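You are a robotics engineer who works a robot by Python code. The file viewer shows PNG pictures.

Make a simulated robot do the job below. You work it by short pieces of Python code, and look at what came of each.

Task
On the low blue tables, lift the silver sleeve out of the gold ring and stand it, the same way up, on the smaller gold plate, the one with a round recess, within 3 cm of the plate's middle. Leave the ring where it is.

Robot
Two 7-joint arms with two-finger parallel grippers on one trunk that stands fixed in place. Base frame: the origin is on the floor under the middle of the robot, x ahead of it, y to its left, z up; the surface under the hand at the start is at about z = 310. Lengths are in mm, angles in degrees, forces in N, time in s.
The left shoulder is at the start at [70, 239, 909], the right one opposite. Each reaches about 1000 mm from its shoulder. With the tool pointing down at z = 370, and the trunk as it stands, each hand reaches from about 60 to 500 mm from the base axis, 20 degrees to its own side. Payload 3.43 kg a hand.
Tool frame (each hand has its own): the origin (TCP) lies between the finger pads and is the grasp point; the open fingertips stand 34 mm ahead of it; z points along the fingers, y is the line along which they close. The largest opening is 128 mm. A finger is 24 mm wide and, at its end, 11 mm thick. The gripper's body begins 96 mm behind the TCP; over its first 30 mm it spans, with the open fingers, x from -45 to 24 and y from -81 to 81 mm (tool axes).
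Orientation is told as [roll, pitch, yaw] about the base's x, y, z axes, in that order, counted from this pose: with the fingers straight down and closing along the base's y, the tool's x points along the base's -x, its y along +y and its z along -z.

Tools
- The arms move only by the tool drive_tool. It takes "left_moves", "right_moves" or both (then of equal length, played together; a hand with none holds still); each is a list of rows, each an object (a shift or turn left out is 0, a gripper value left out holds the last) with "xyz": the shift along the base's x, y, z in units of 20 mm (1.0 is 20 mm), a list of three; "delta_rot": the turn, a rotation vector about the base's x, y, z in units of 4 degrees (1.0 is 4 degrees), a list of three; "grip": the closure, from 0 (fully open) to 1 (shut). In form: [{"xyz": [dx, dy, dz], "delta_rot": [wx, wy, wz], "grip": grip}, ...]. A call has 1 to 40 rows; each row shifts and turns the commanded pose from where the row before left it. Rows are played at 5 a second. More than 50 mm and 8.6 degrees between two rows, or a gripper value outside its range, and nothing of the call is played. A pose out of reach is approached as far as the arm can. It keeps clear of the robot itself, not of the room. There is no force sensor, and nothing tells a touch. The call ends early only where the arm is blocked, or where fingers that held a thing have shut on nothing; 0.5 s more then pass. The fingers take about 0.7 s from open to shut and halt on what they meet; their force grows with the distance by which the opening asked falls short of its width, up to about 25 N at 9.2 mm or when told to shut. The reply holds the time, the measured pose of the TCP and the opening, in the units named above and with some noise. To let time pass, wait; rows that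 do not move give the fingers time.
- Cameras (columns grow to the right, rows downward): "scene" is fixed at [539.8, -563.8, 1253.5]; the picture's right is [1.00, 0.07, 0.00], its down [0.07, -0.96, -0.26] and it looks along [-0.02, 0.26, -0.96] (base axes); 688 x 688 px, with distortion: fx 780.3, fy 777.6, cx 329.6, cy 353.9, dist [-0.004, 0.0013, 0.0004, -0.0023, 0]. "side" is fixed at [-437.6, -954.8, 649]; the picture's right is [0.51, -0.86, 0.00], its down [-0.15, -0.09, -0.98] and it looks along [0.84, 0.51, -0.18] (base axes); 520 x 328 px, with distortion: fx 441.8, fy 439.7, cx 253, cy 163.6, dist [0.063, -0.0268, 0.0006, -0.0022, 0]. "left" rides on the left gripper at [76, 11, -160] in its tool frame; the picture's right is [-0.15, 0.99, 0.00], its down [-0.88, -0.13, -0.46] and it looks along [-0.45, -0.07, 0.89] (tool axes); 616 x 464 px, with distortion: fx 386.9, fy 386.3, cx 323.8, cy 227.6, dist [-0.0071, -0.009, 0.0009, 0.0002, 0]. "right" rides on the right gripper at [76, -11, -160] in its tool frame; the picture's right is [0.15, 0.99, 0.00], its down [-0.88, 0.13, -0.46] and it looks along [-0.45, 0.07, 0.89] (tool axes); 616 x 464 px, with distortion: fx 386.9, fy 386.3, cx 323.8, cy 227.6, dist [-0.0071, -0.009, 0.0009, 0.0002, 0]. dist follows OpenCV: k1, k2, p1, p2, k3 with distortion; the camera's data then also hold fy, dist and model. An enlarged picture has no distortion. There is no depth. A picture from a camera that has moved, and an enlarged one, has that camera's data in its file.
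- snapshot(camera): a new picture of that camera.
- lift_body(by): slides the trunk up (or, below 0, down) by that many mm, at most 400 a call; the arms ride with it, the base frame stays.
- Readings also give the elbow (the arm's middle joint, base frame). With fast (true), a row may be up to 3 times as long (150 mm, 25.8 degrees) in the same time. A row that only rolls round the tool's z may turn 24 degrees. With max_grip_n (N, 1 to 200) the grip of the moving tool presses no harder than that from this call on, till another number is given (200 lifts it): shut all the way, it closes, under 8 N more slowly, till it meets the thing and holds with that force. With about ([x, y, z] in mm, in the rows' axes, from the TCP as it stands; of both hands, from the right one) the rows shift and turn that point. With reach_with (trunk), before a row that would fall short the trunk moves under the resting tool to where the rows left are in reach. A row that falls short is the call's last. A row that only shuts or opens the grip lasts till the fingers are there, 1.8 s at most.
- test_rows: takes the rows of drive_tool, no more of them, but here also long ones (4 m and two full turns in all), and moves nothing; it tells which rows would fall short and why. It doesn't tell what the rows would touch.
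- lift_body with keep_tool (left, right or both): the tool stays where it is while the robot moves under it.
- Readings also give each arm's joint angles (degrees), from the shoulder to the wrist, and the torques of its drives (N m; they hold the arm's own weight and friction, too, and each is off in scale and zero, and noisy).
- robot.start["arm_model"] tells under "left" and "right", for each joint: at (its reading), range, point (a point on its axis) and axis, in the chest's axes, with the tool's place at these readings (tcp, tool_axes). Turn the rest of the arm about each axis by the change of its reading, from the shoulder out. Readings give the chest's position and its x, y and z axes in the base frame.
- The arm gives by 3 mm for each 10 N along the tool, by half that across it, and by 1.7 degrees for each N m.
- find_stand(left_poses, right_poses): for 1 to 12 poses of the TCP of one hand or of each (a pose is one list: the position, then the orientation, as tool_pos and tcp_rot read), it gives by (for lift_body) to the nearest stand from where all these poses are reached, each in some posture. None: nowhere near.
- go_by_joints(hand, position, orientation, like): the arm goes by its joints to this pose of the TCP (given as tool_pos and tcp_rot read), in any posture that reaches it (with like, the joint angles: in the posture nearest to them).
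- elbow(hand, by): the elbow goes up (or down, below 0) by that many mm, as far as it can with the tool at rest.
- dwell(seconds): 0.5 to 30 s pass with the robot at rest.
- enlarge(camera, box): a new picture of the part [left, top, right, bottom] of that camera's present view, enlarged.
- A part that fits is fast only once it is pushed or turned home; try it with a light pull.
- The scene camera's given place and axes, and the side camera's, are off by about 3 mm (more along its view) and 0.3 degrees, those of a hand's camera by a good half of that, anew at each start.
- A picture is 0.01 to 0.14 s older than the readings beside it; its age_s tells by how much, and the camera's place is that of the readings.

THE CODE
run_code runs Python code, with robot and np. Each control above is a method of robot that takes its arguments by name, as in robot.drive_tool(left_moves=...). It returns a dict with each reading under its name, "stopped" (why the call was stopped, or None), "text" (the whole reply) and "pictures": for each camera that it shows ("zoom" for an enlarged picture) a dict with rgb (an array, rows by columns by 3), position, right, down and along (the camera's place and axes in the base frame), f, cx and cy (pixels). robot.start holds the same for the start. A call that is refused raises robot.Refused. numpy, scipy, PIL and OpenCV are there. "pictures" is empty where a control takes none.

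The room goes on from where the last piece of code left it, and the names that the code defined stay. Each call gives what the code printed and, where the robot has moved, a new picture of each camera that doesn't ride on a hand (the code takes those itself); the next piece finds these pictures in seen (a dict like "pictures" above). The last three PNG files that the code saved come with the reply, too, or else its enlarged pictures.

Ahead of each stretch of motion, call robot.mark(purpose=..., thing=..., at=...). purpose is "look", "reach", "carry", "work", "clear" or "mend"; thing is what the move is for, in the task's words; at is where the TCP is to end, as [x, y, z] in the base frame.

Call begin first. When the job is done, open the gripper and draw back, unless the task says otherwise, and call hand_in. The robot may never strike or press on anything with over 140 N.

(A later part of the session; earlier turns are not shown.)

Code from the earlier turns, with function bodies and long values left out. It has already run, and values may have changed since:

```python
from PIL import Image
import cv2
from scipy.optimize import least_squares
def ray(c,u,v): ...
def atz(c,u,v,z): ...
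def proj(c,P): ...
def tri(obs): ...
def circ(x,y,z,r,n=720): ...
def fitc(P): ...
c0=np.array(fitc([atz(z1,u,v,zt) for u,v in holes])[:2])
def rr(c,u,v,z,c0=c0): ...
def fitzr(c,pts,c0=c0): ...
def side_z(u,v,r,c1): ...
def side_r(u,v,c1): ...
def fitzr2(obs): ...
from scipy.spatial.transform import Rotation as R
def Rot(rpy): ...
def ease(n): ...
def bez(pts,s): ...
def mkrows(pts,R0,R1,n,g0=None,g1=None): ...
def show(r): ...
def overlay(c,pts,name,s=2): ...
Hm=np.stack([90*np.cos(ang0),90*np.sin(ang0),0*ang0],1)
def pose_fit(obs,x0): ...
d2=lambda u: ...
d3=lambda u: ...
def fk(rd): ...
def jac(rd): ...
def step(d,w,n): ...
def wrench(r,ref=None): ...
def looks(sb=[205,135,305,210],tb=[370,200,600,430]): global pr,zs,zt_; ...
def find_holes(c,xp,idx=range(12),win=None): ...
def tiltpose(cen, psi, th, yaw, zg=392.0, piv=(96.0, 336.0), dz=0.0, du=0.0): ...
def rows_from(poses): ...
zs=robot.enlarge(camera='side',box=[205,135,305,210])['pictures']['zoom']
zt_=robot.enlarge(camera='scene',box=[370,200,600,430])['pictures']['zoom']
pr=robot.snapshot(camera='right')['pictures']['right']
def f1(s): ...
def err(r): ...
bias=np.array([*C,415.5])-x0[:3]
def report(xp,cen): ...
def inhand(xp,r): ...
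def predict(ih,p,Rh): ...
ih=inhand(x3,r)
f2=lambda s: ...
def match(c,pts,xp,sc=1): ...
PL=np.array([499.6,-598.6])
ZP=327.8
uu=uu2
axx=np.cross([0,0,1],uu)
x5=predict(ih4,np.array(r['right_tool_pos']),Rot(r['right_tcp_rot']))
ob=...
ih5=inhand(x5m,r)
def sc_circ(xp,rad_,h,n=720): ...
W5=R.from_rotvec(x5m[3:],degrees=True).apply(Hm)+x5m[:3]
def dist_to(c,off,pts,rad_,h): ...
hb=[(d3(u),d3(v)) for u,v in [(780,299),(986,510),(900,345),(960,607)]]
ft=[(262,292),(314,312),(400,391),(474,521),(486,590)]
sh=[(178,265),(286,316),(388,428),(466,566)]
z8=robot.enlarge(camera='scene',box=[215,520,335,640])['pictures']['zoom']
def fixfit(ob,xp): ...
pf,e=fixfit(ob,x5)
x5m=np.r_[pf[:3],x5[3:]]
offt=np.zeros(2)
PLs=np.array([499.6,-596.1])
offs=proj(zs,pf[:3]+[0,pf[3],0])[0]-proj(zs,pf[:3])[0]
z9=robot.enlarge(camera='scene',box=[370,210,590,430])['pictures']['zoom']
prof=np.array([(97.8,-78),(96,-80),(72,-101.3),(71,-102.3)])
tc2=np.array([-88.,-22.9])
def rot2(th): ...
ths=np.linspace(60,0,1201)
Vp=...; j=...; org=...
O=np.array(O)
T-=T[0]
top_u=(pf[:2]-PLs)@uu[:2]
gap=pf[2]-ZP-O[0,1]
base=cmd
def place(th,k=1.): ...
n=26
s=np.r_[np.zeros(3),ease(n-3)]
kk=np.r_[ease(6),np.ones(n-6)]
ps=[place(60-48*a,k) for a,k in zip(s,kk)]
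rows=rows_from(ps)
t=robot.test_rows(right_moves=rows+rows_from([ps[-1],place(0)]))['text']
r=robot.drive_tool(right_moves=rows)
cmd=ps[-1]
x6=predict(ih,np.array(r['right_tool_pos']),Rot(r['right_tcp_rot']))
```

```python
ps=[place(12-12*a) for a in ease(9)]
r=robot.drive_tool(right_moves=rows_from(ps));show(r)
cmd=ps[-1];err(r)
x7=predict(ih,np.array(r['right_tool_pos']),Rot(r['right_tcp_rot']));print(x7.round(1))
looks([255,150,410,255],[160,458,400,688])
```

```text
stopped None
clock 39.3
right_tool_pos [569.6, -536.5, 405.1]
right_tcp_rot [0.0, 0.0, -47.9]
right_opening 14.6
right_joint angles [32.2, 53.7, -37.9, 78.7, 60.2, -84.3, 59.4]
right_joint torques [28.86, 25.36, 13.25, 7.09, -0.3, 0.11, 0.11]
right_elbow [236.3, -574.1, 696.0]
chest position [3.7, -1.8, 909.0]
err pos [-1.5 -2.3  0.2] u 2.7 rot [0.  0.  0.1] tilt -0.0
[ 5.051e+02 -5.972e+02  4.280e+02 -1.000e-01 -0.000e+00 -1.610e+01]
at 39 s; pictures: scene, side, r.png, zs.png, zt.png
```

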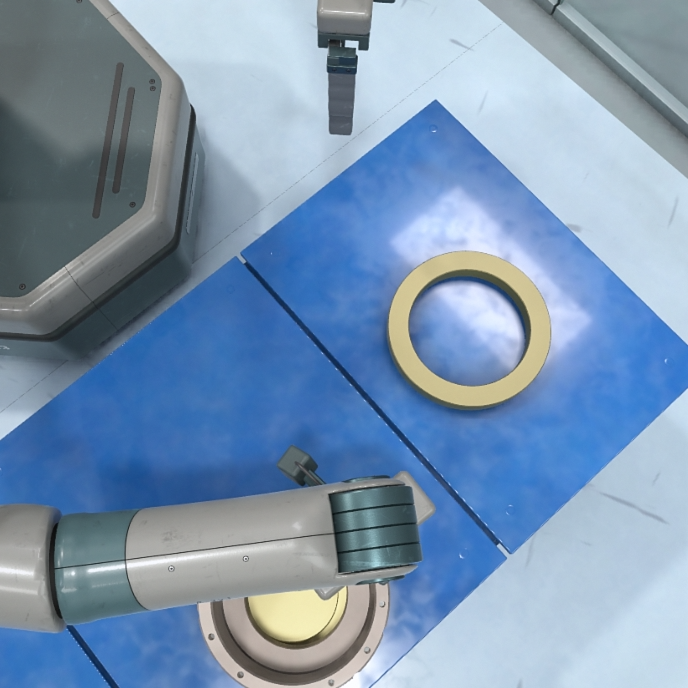

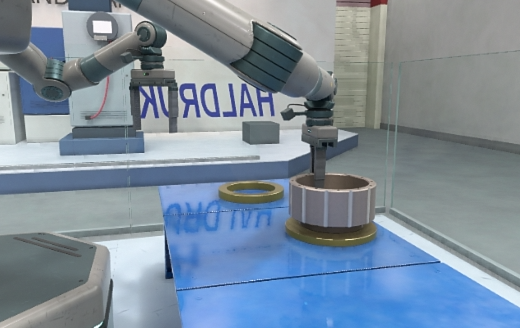

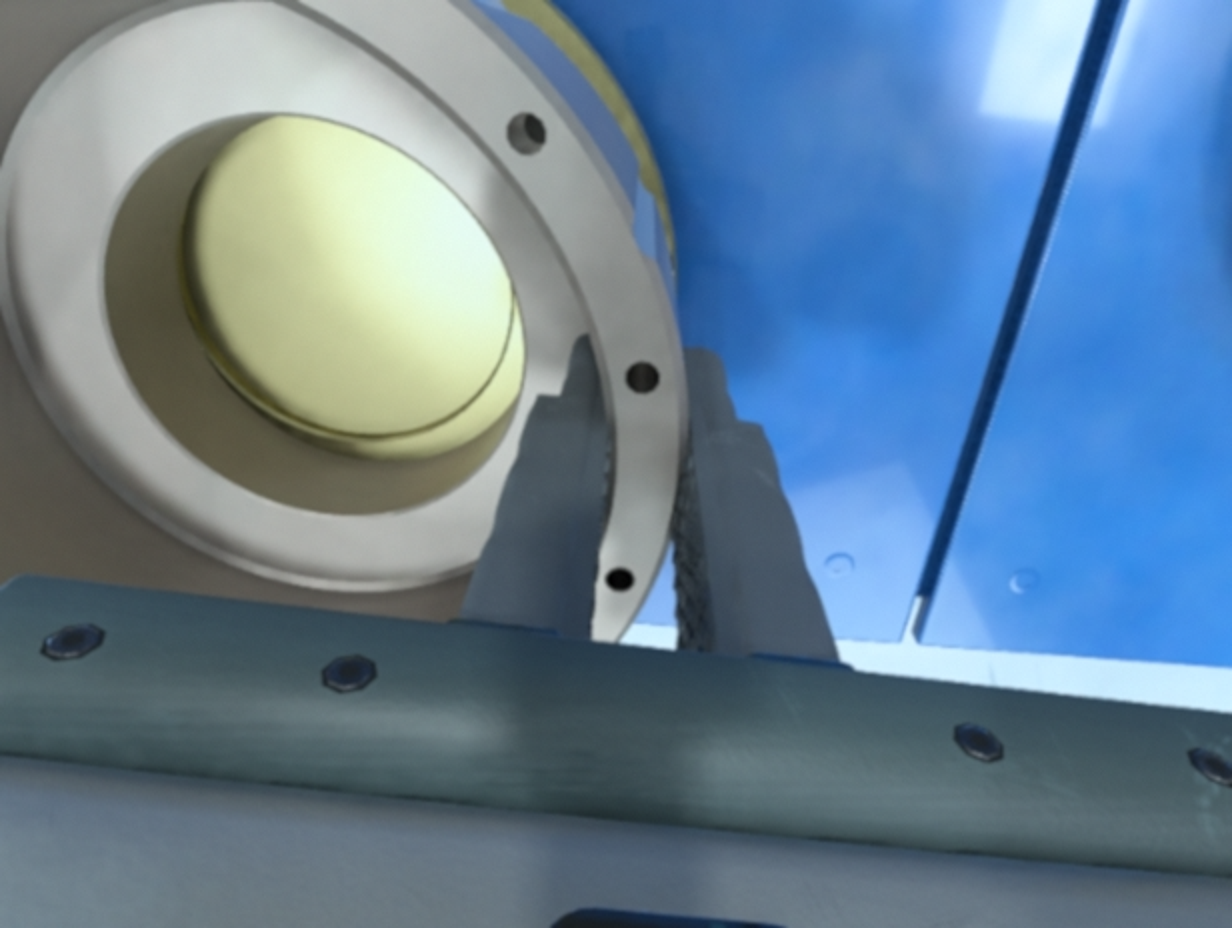

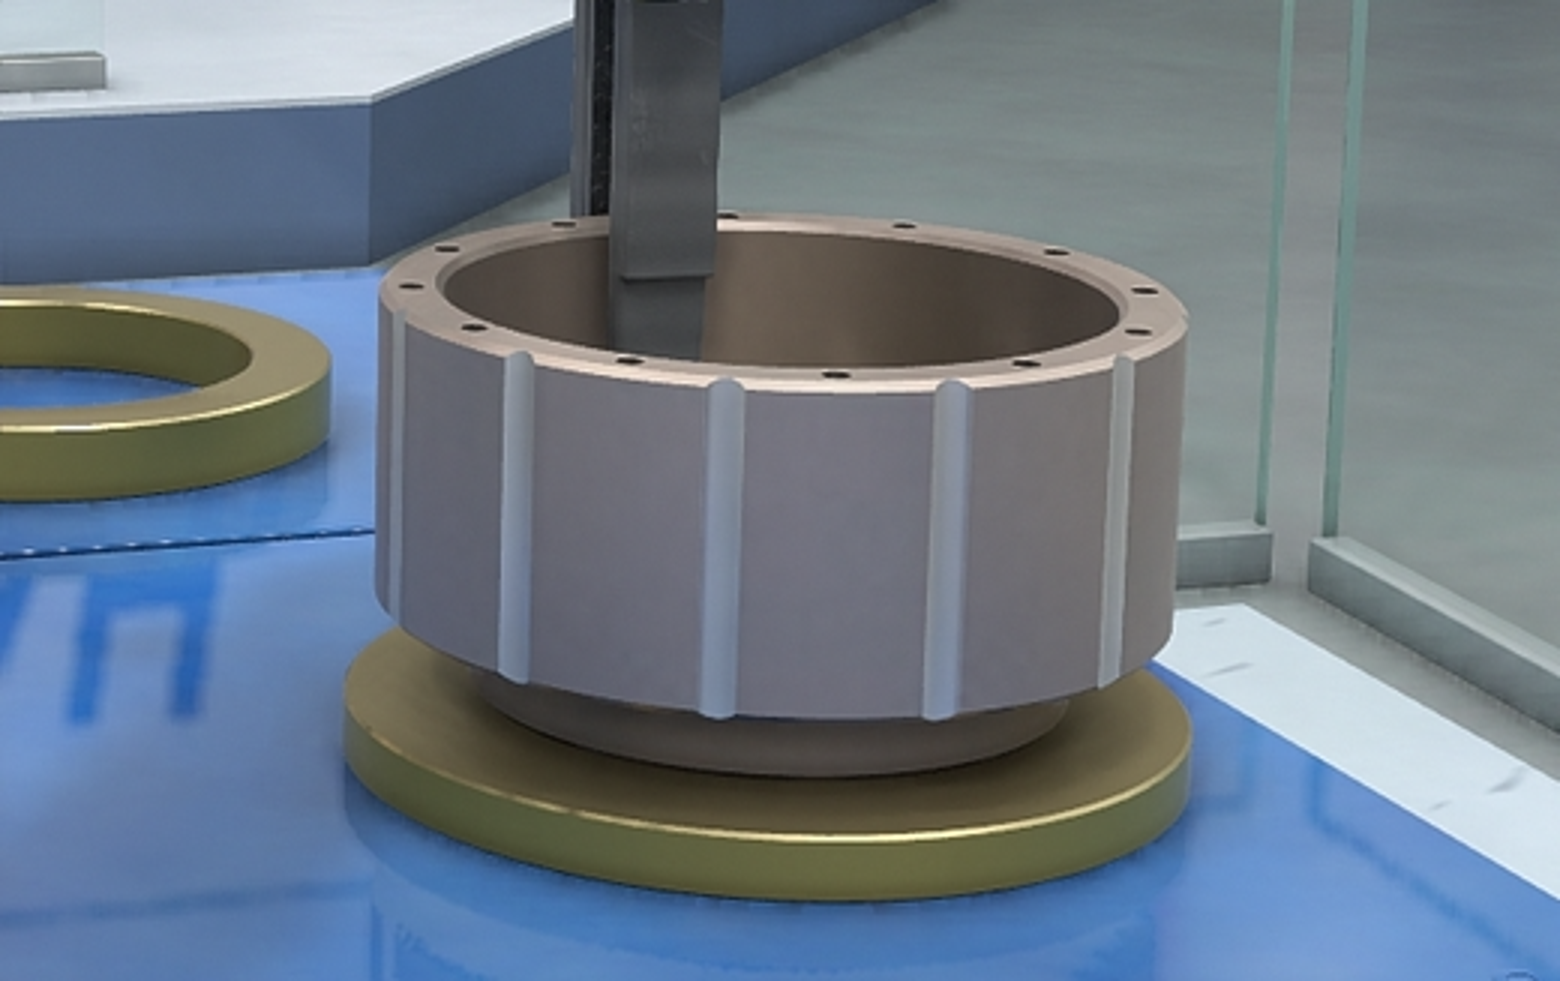

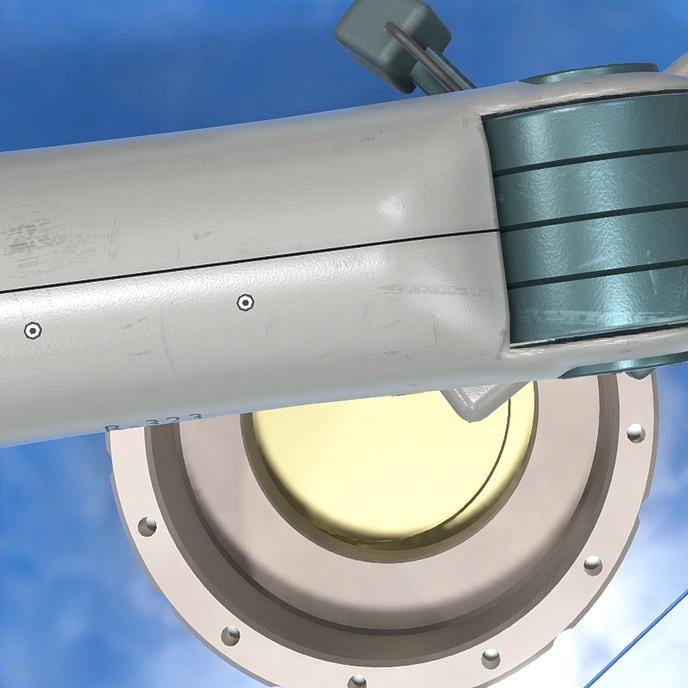

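```python
p=np.array(r['right_tool_pos']);endp=np.array([520,-440,555.])
robot.mark(purpose='clear',thing='silver sleeve',at=endp.tolist())
pts=[p,p+[0,0,110],p+[0,0,150],endp]
print(bez(pts,ease(11)).round())
rows=[{'grip':0.55}]+mkrows(pts,R.identity(),R.identity(),11,0.55,0.0)
for q in rows: q['grip']=float(np.clip(q['grip'],0,1))
t=robot.test_rows(right_moves=rows)['text'];print(t);assert t.startswith('every')
r=robot.drive_tool(right_moves=rows);show(r)
looks([205,140,400,255],[160,458,400,688])
hs=[(zt_,None,u,v) for u,v in [(147,525.5),(230.5,635.5),(491,658.5),(592.5,565),(635.5,433)]]
hs2=find_holes(zt_,x7,range(12))
print(fitc([atz(zt_,u,v,429.5) for c,i,u,v in hs]),fitc([atz(zt_,u,v,429.5) for c,i,u,v in hs2]),PLs)
print('ring',fitc([atz(z9,u,v,335.5) for u,v in [(300,128),(565,375),(58,360),(320,613)]]),c0)
```

```text
[[ 570. -536.  405.]
 [ 570. -536.  410.]
 [ 570. -536.  423.]
 [ 569. -536.  444.]
 [ 569. -535.  470.]
 [ 567. -531.  501.]
 [ 561. -520.  529.]
 [ 549. -497.  546.]
 [ 538. -474.  553.]
 [ 528. -456.  555.]
 [ 522. -444.  555.]
 [ 520. -440.  555.]]
every row is in reach
stopped None
clock 43.3
right_tool_pos [520.3, -437.7, 553.1]
right_tcp_rot [0.2, 0.0, -48.0]
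right_opening 126.8
right_joint angles [35.5, 59.8, -34.9, 109.1, 68.1, -101.4, 82.5]
right_joint torques [19.7, 20.85, 10.53, 3.74, 0.01, 0.13, -0.17]
right_elbow [227.4, -598.3, 734.2]
chest position [3.3, -1.6, 907.5]
(np.float64(505.52466621752274), np.float64(-595.3344862890842), np.float64(89.53632523183856), np.float64(0.04356571745733526)) (np.float64(505.09166265456565), np.float64(-596.0127769754571), np.float64(89.64061174712035), np.float64(0.4916939910318185)) [ 499.6 -596.1]
ring (np.float64(692.270674338883), np.float64(-265.7862355697771), np.float64(100.37041156222026), np.float64(0.10528619112356662)) [ 692.78790923 -265.8218577 ]
at 43 s; pictures: scene, side, r.png, zs.png, zt.png
```

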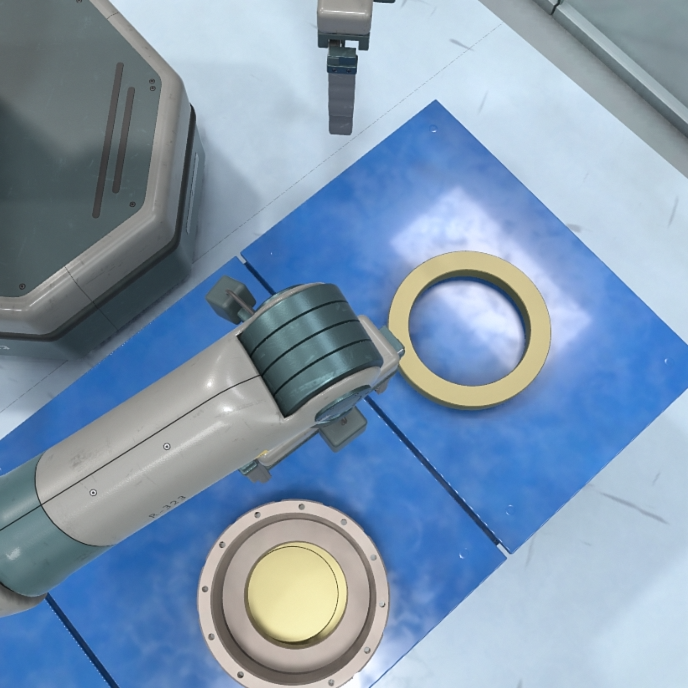

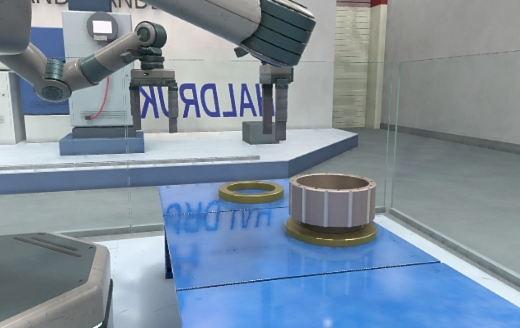

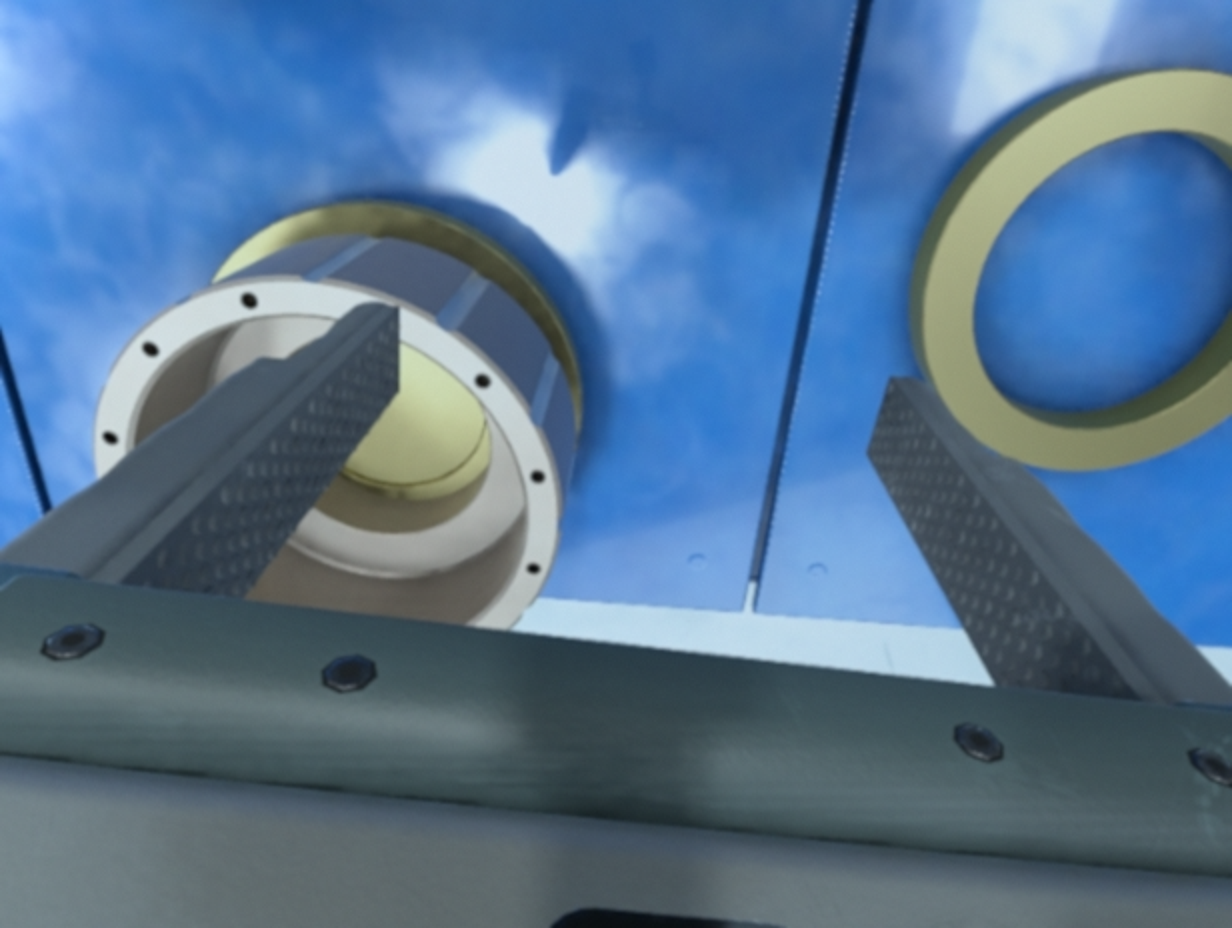

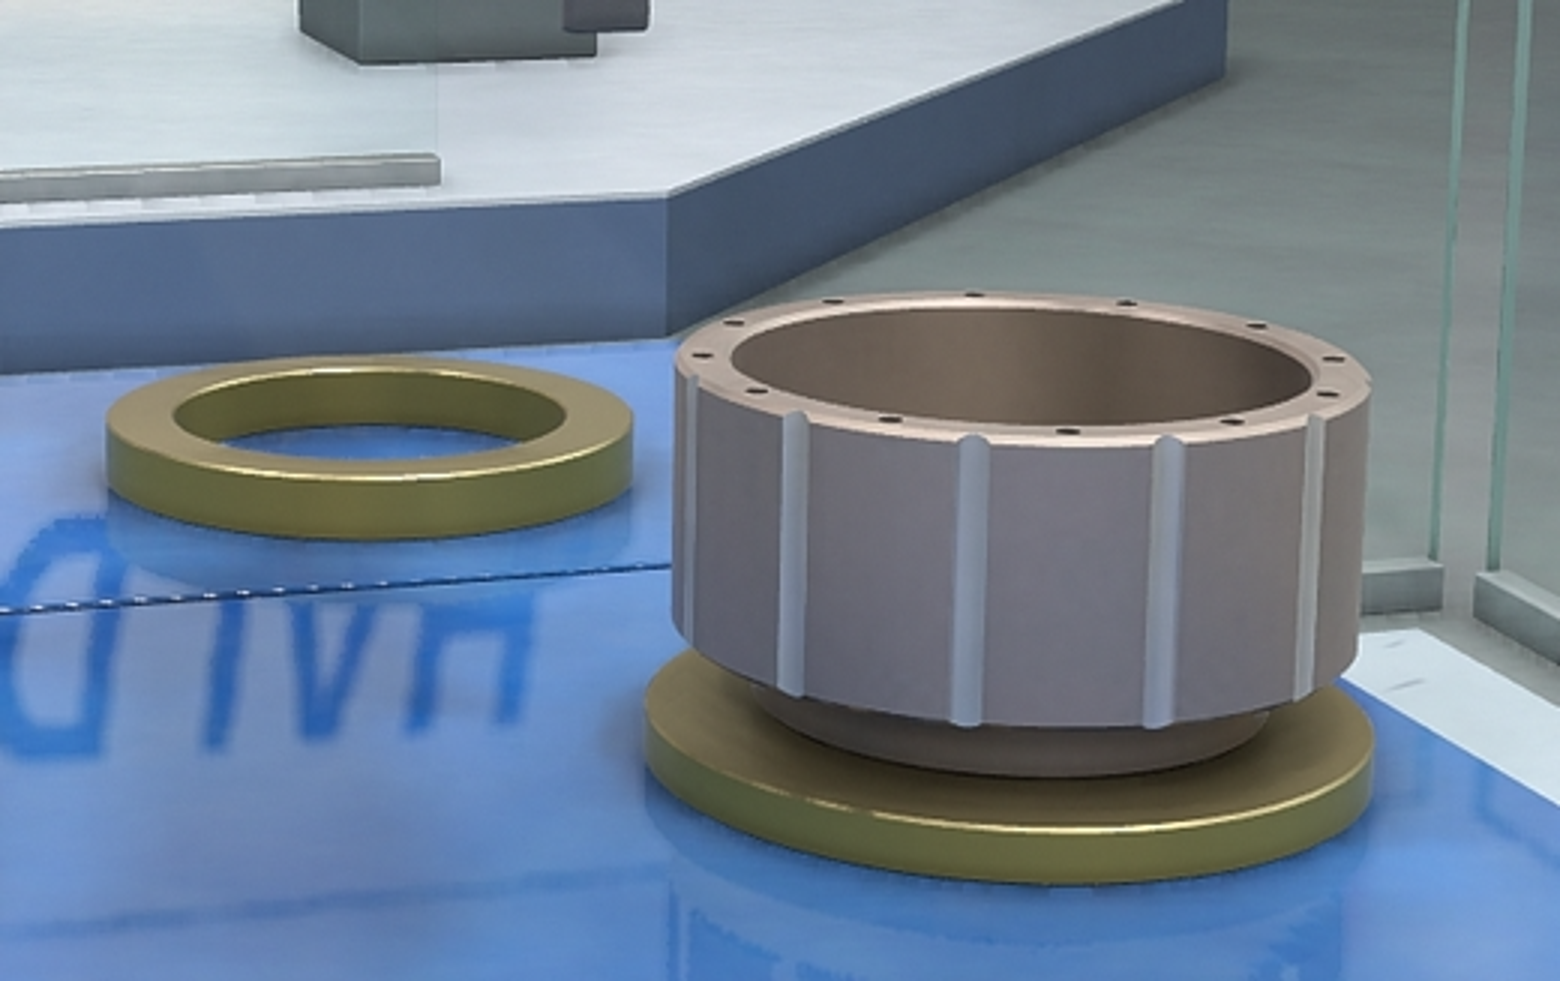

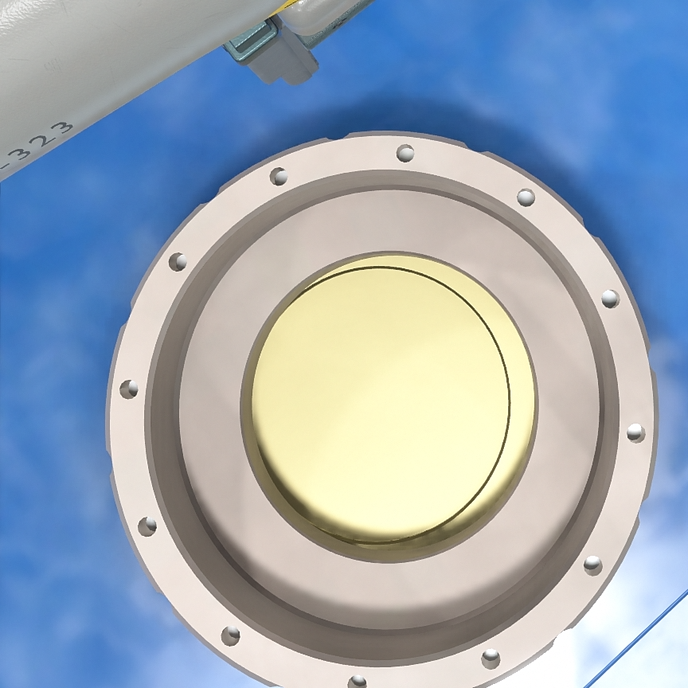

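Request:
hand_in()

```text
Handed in.
```

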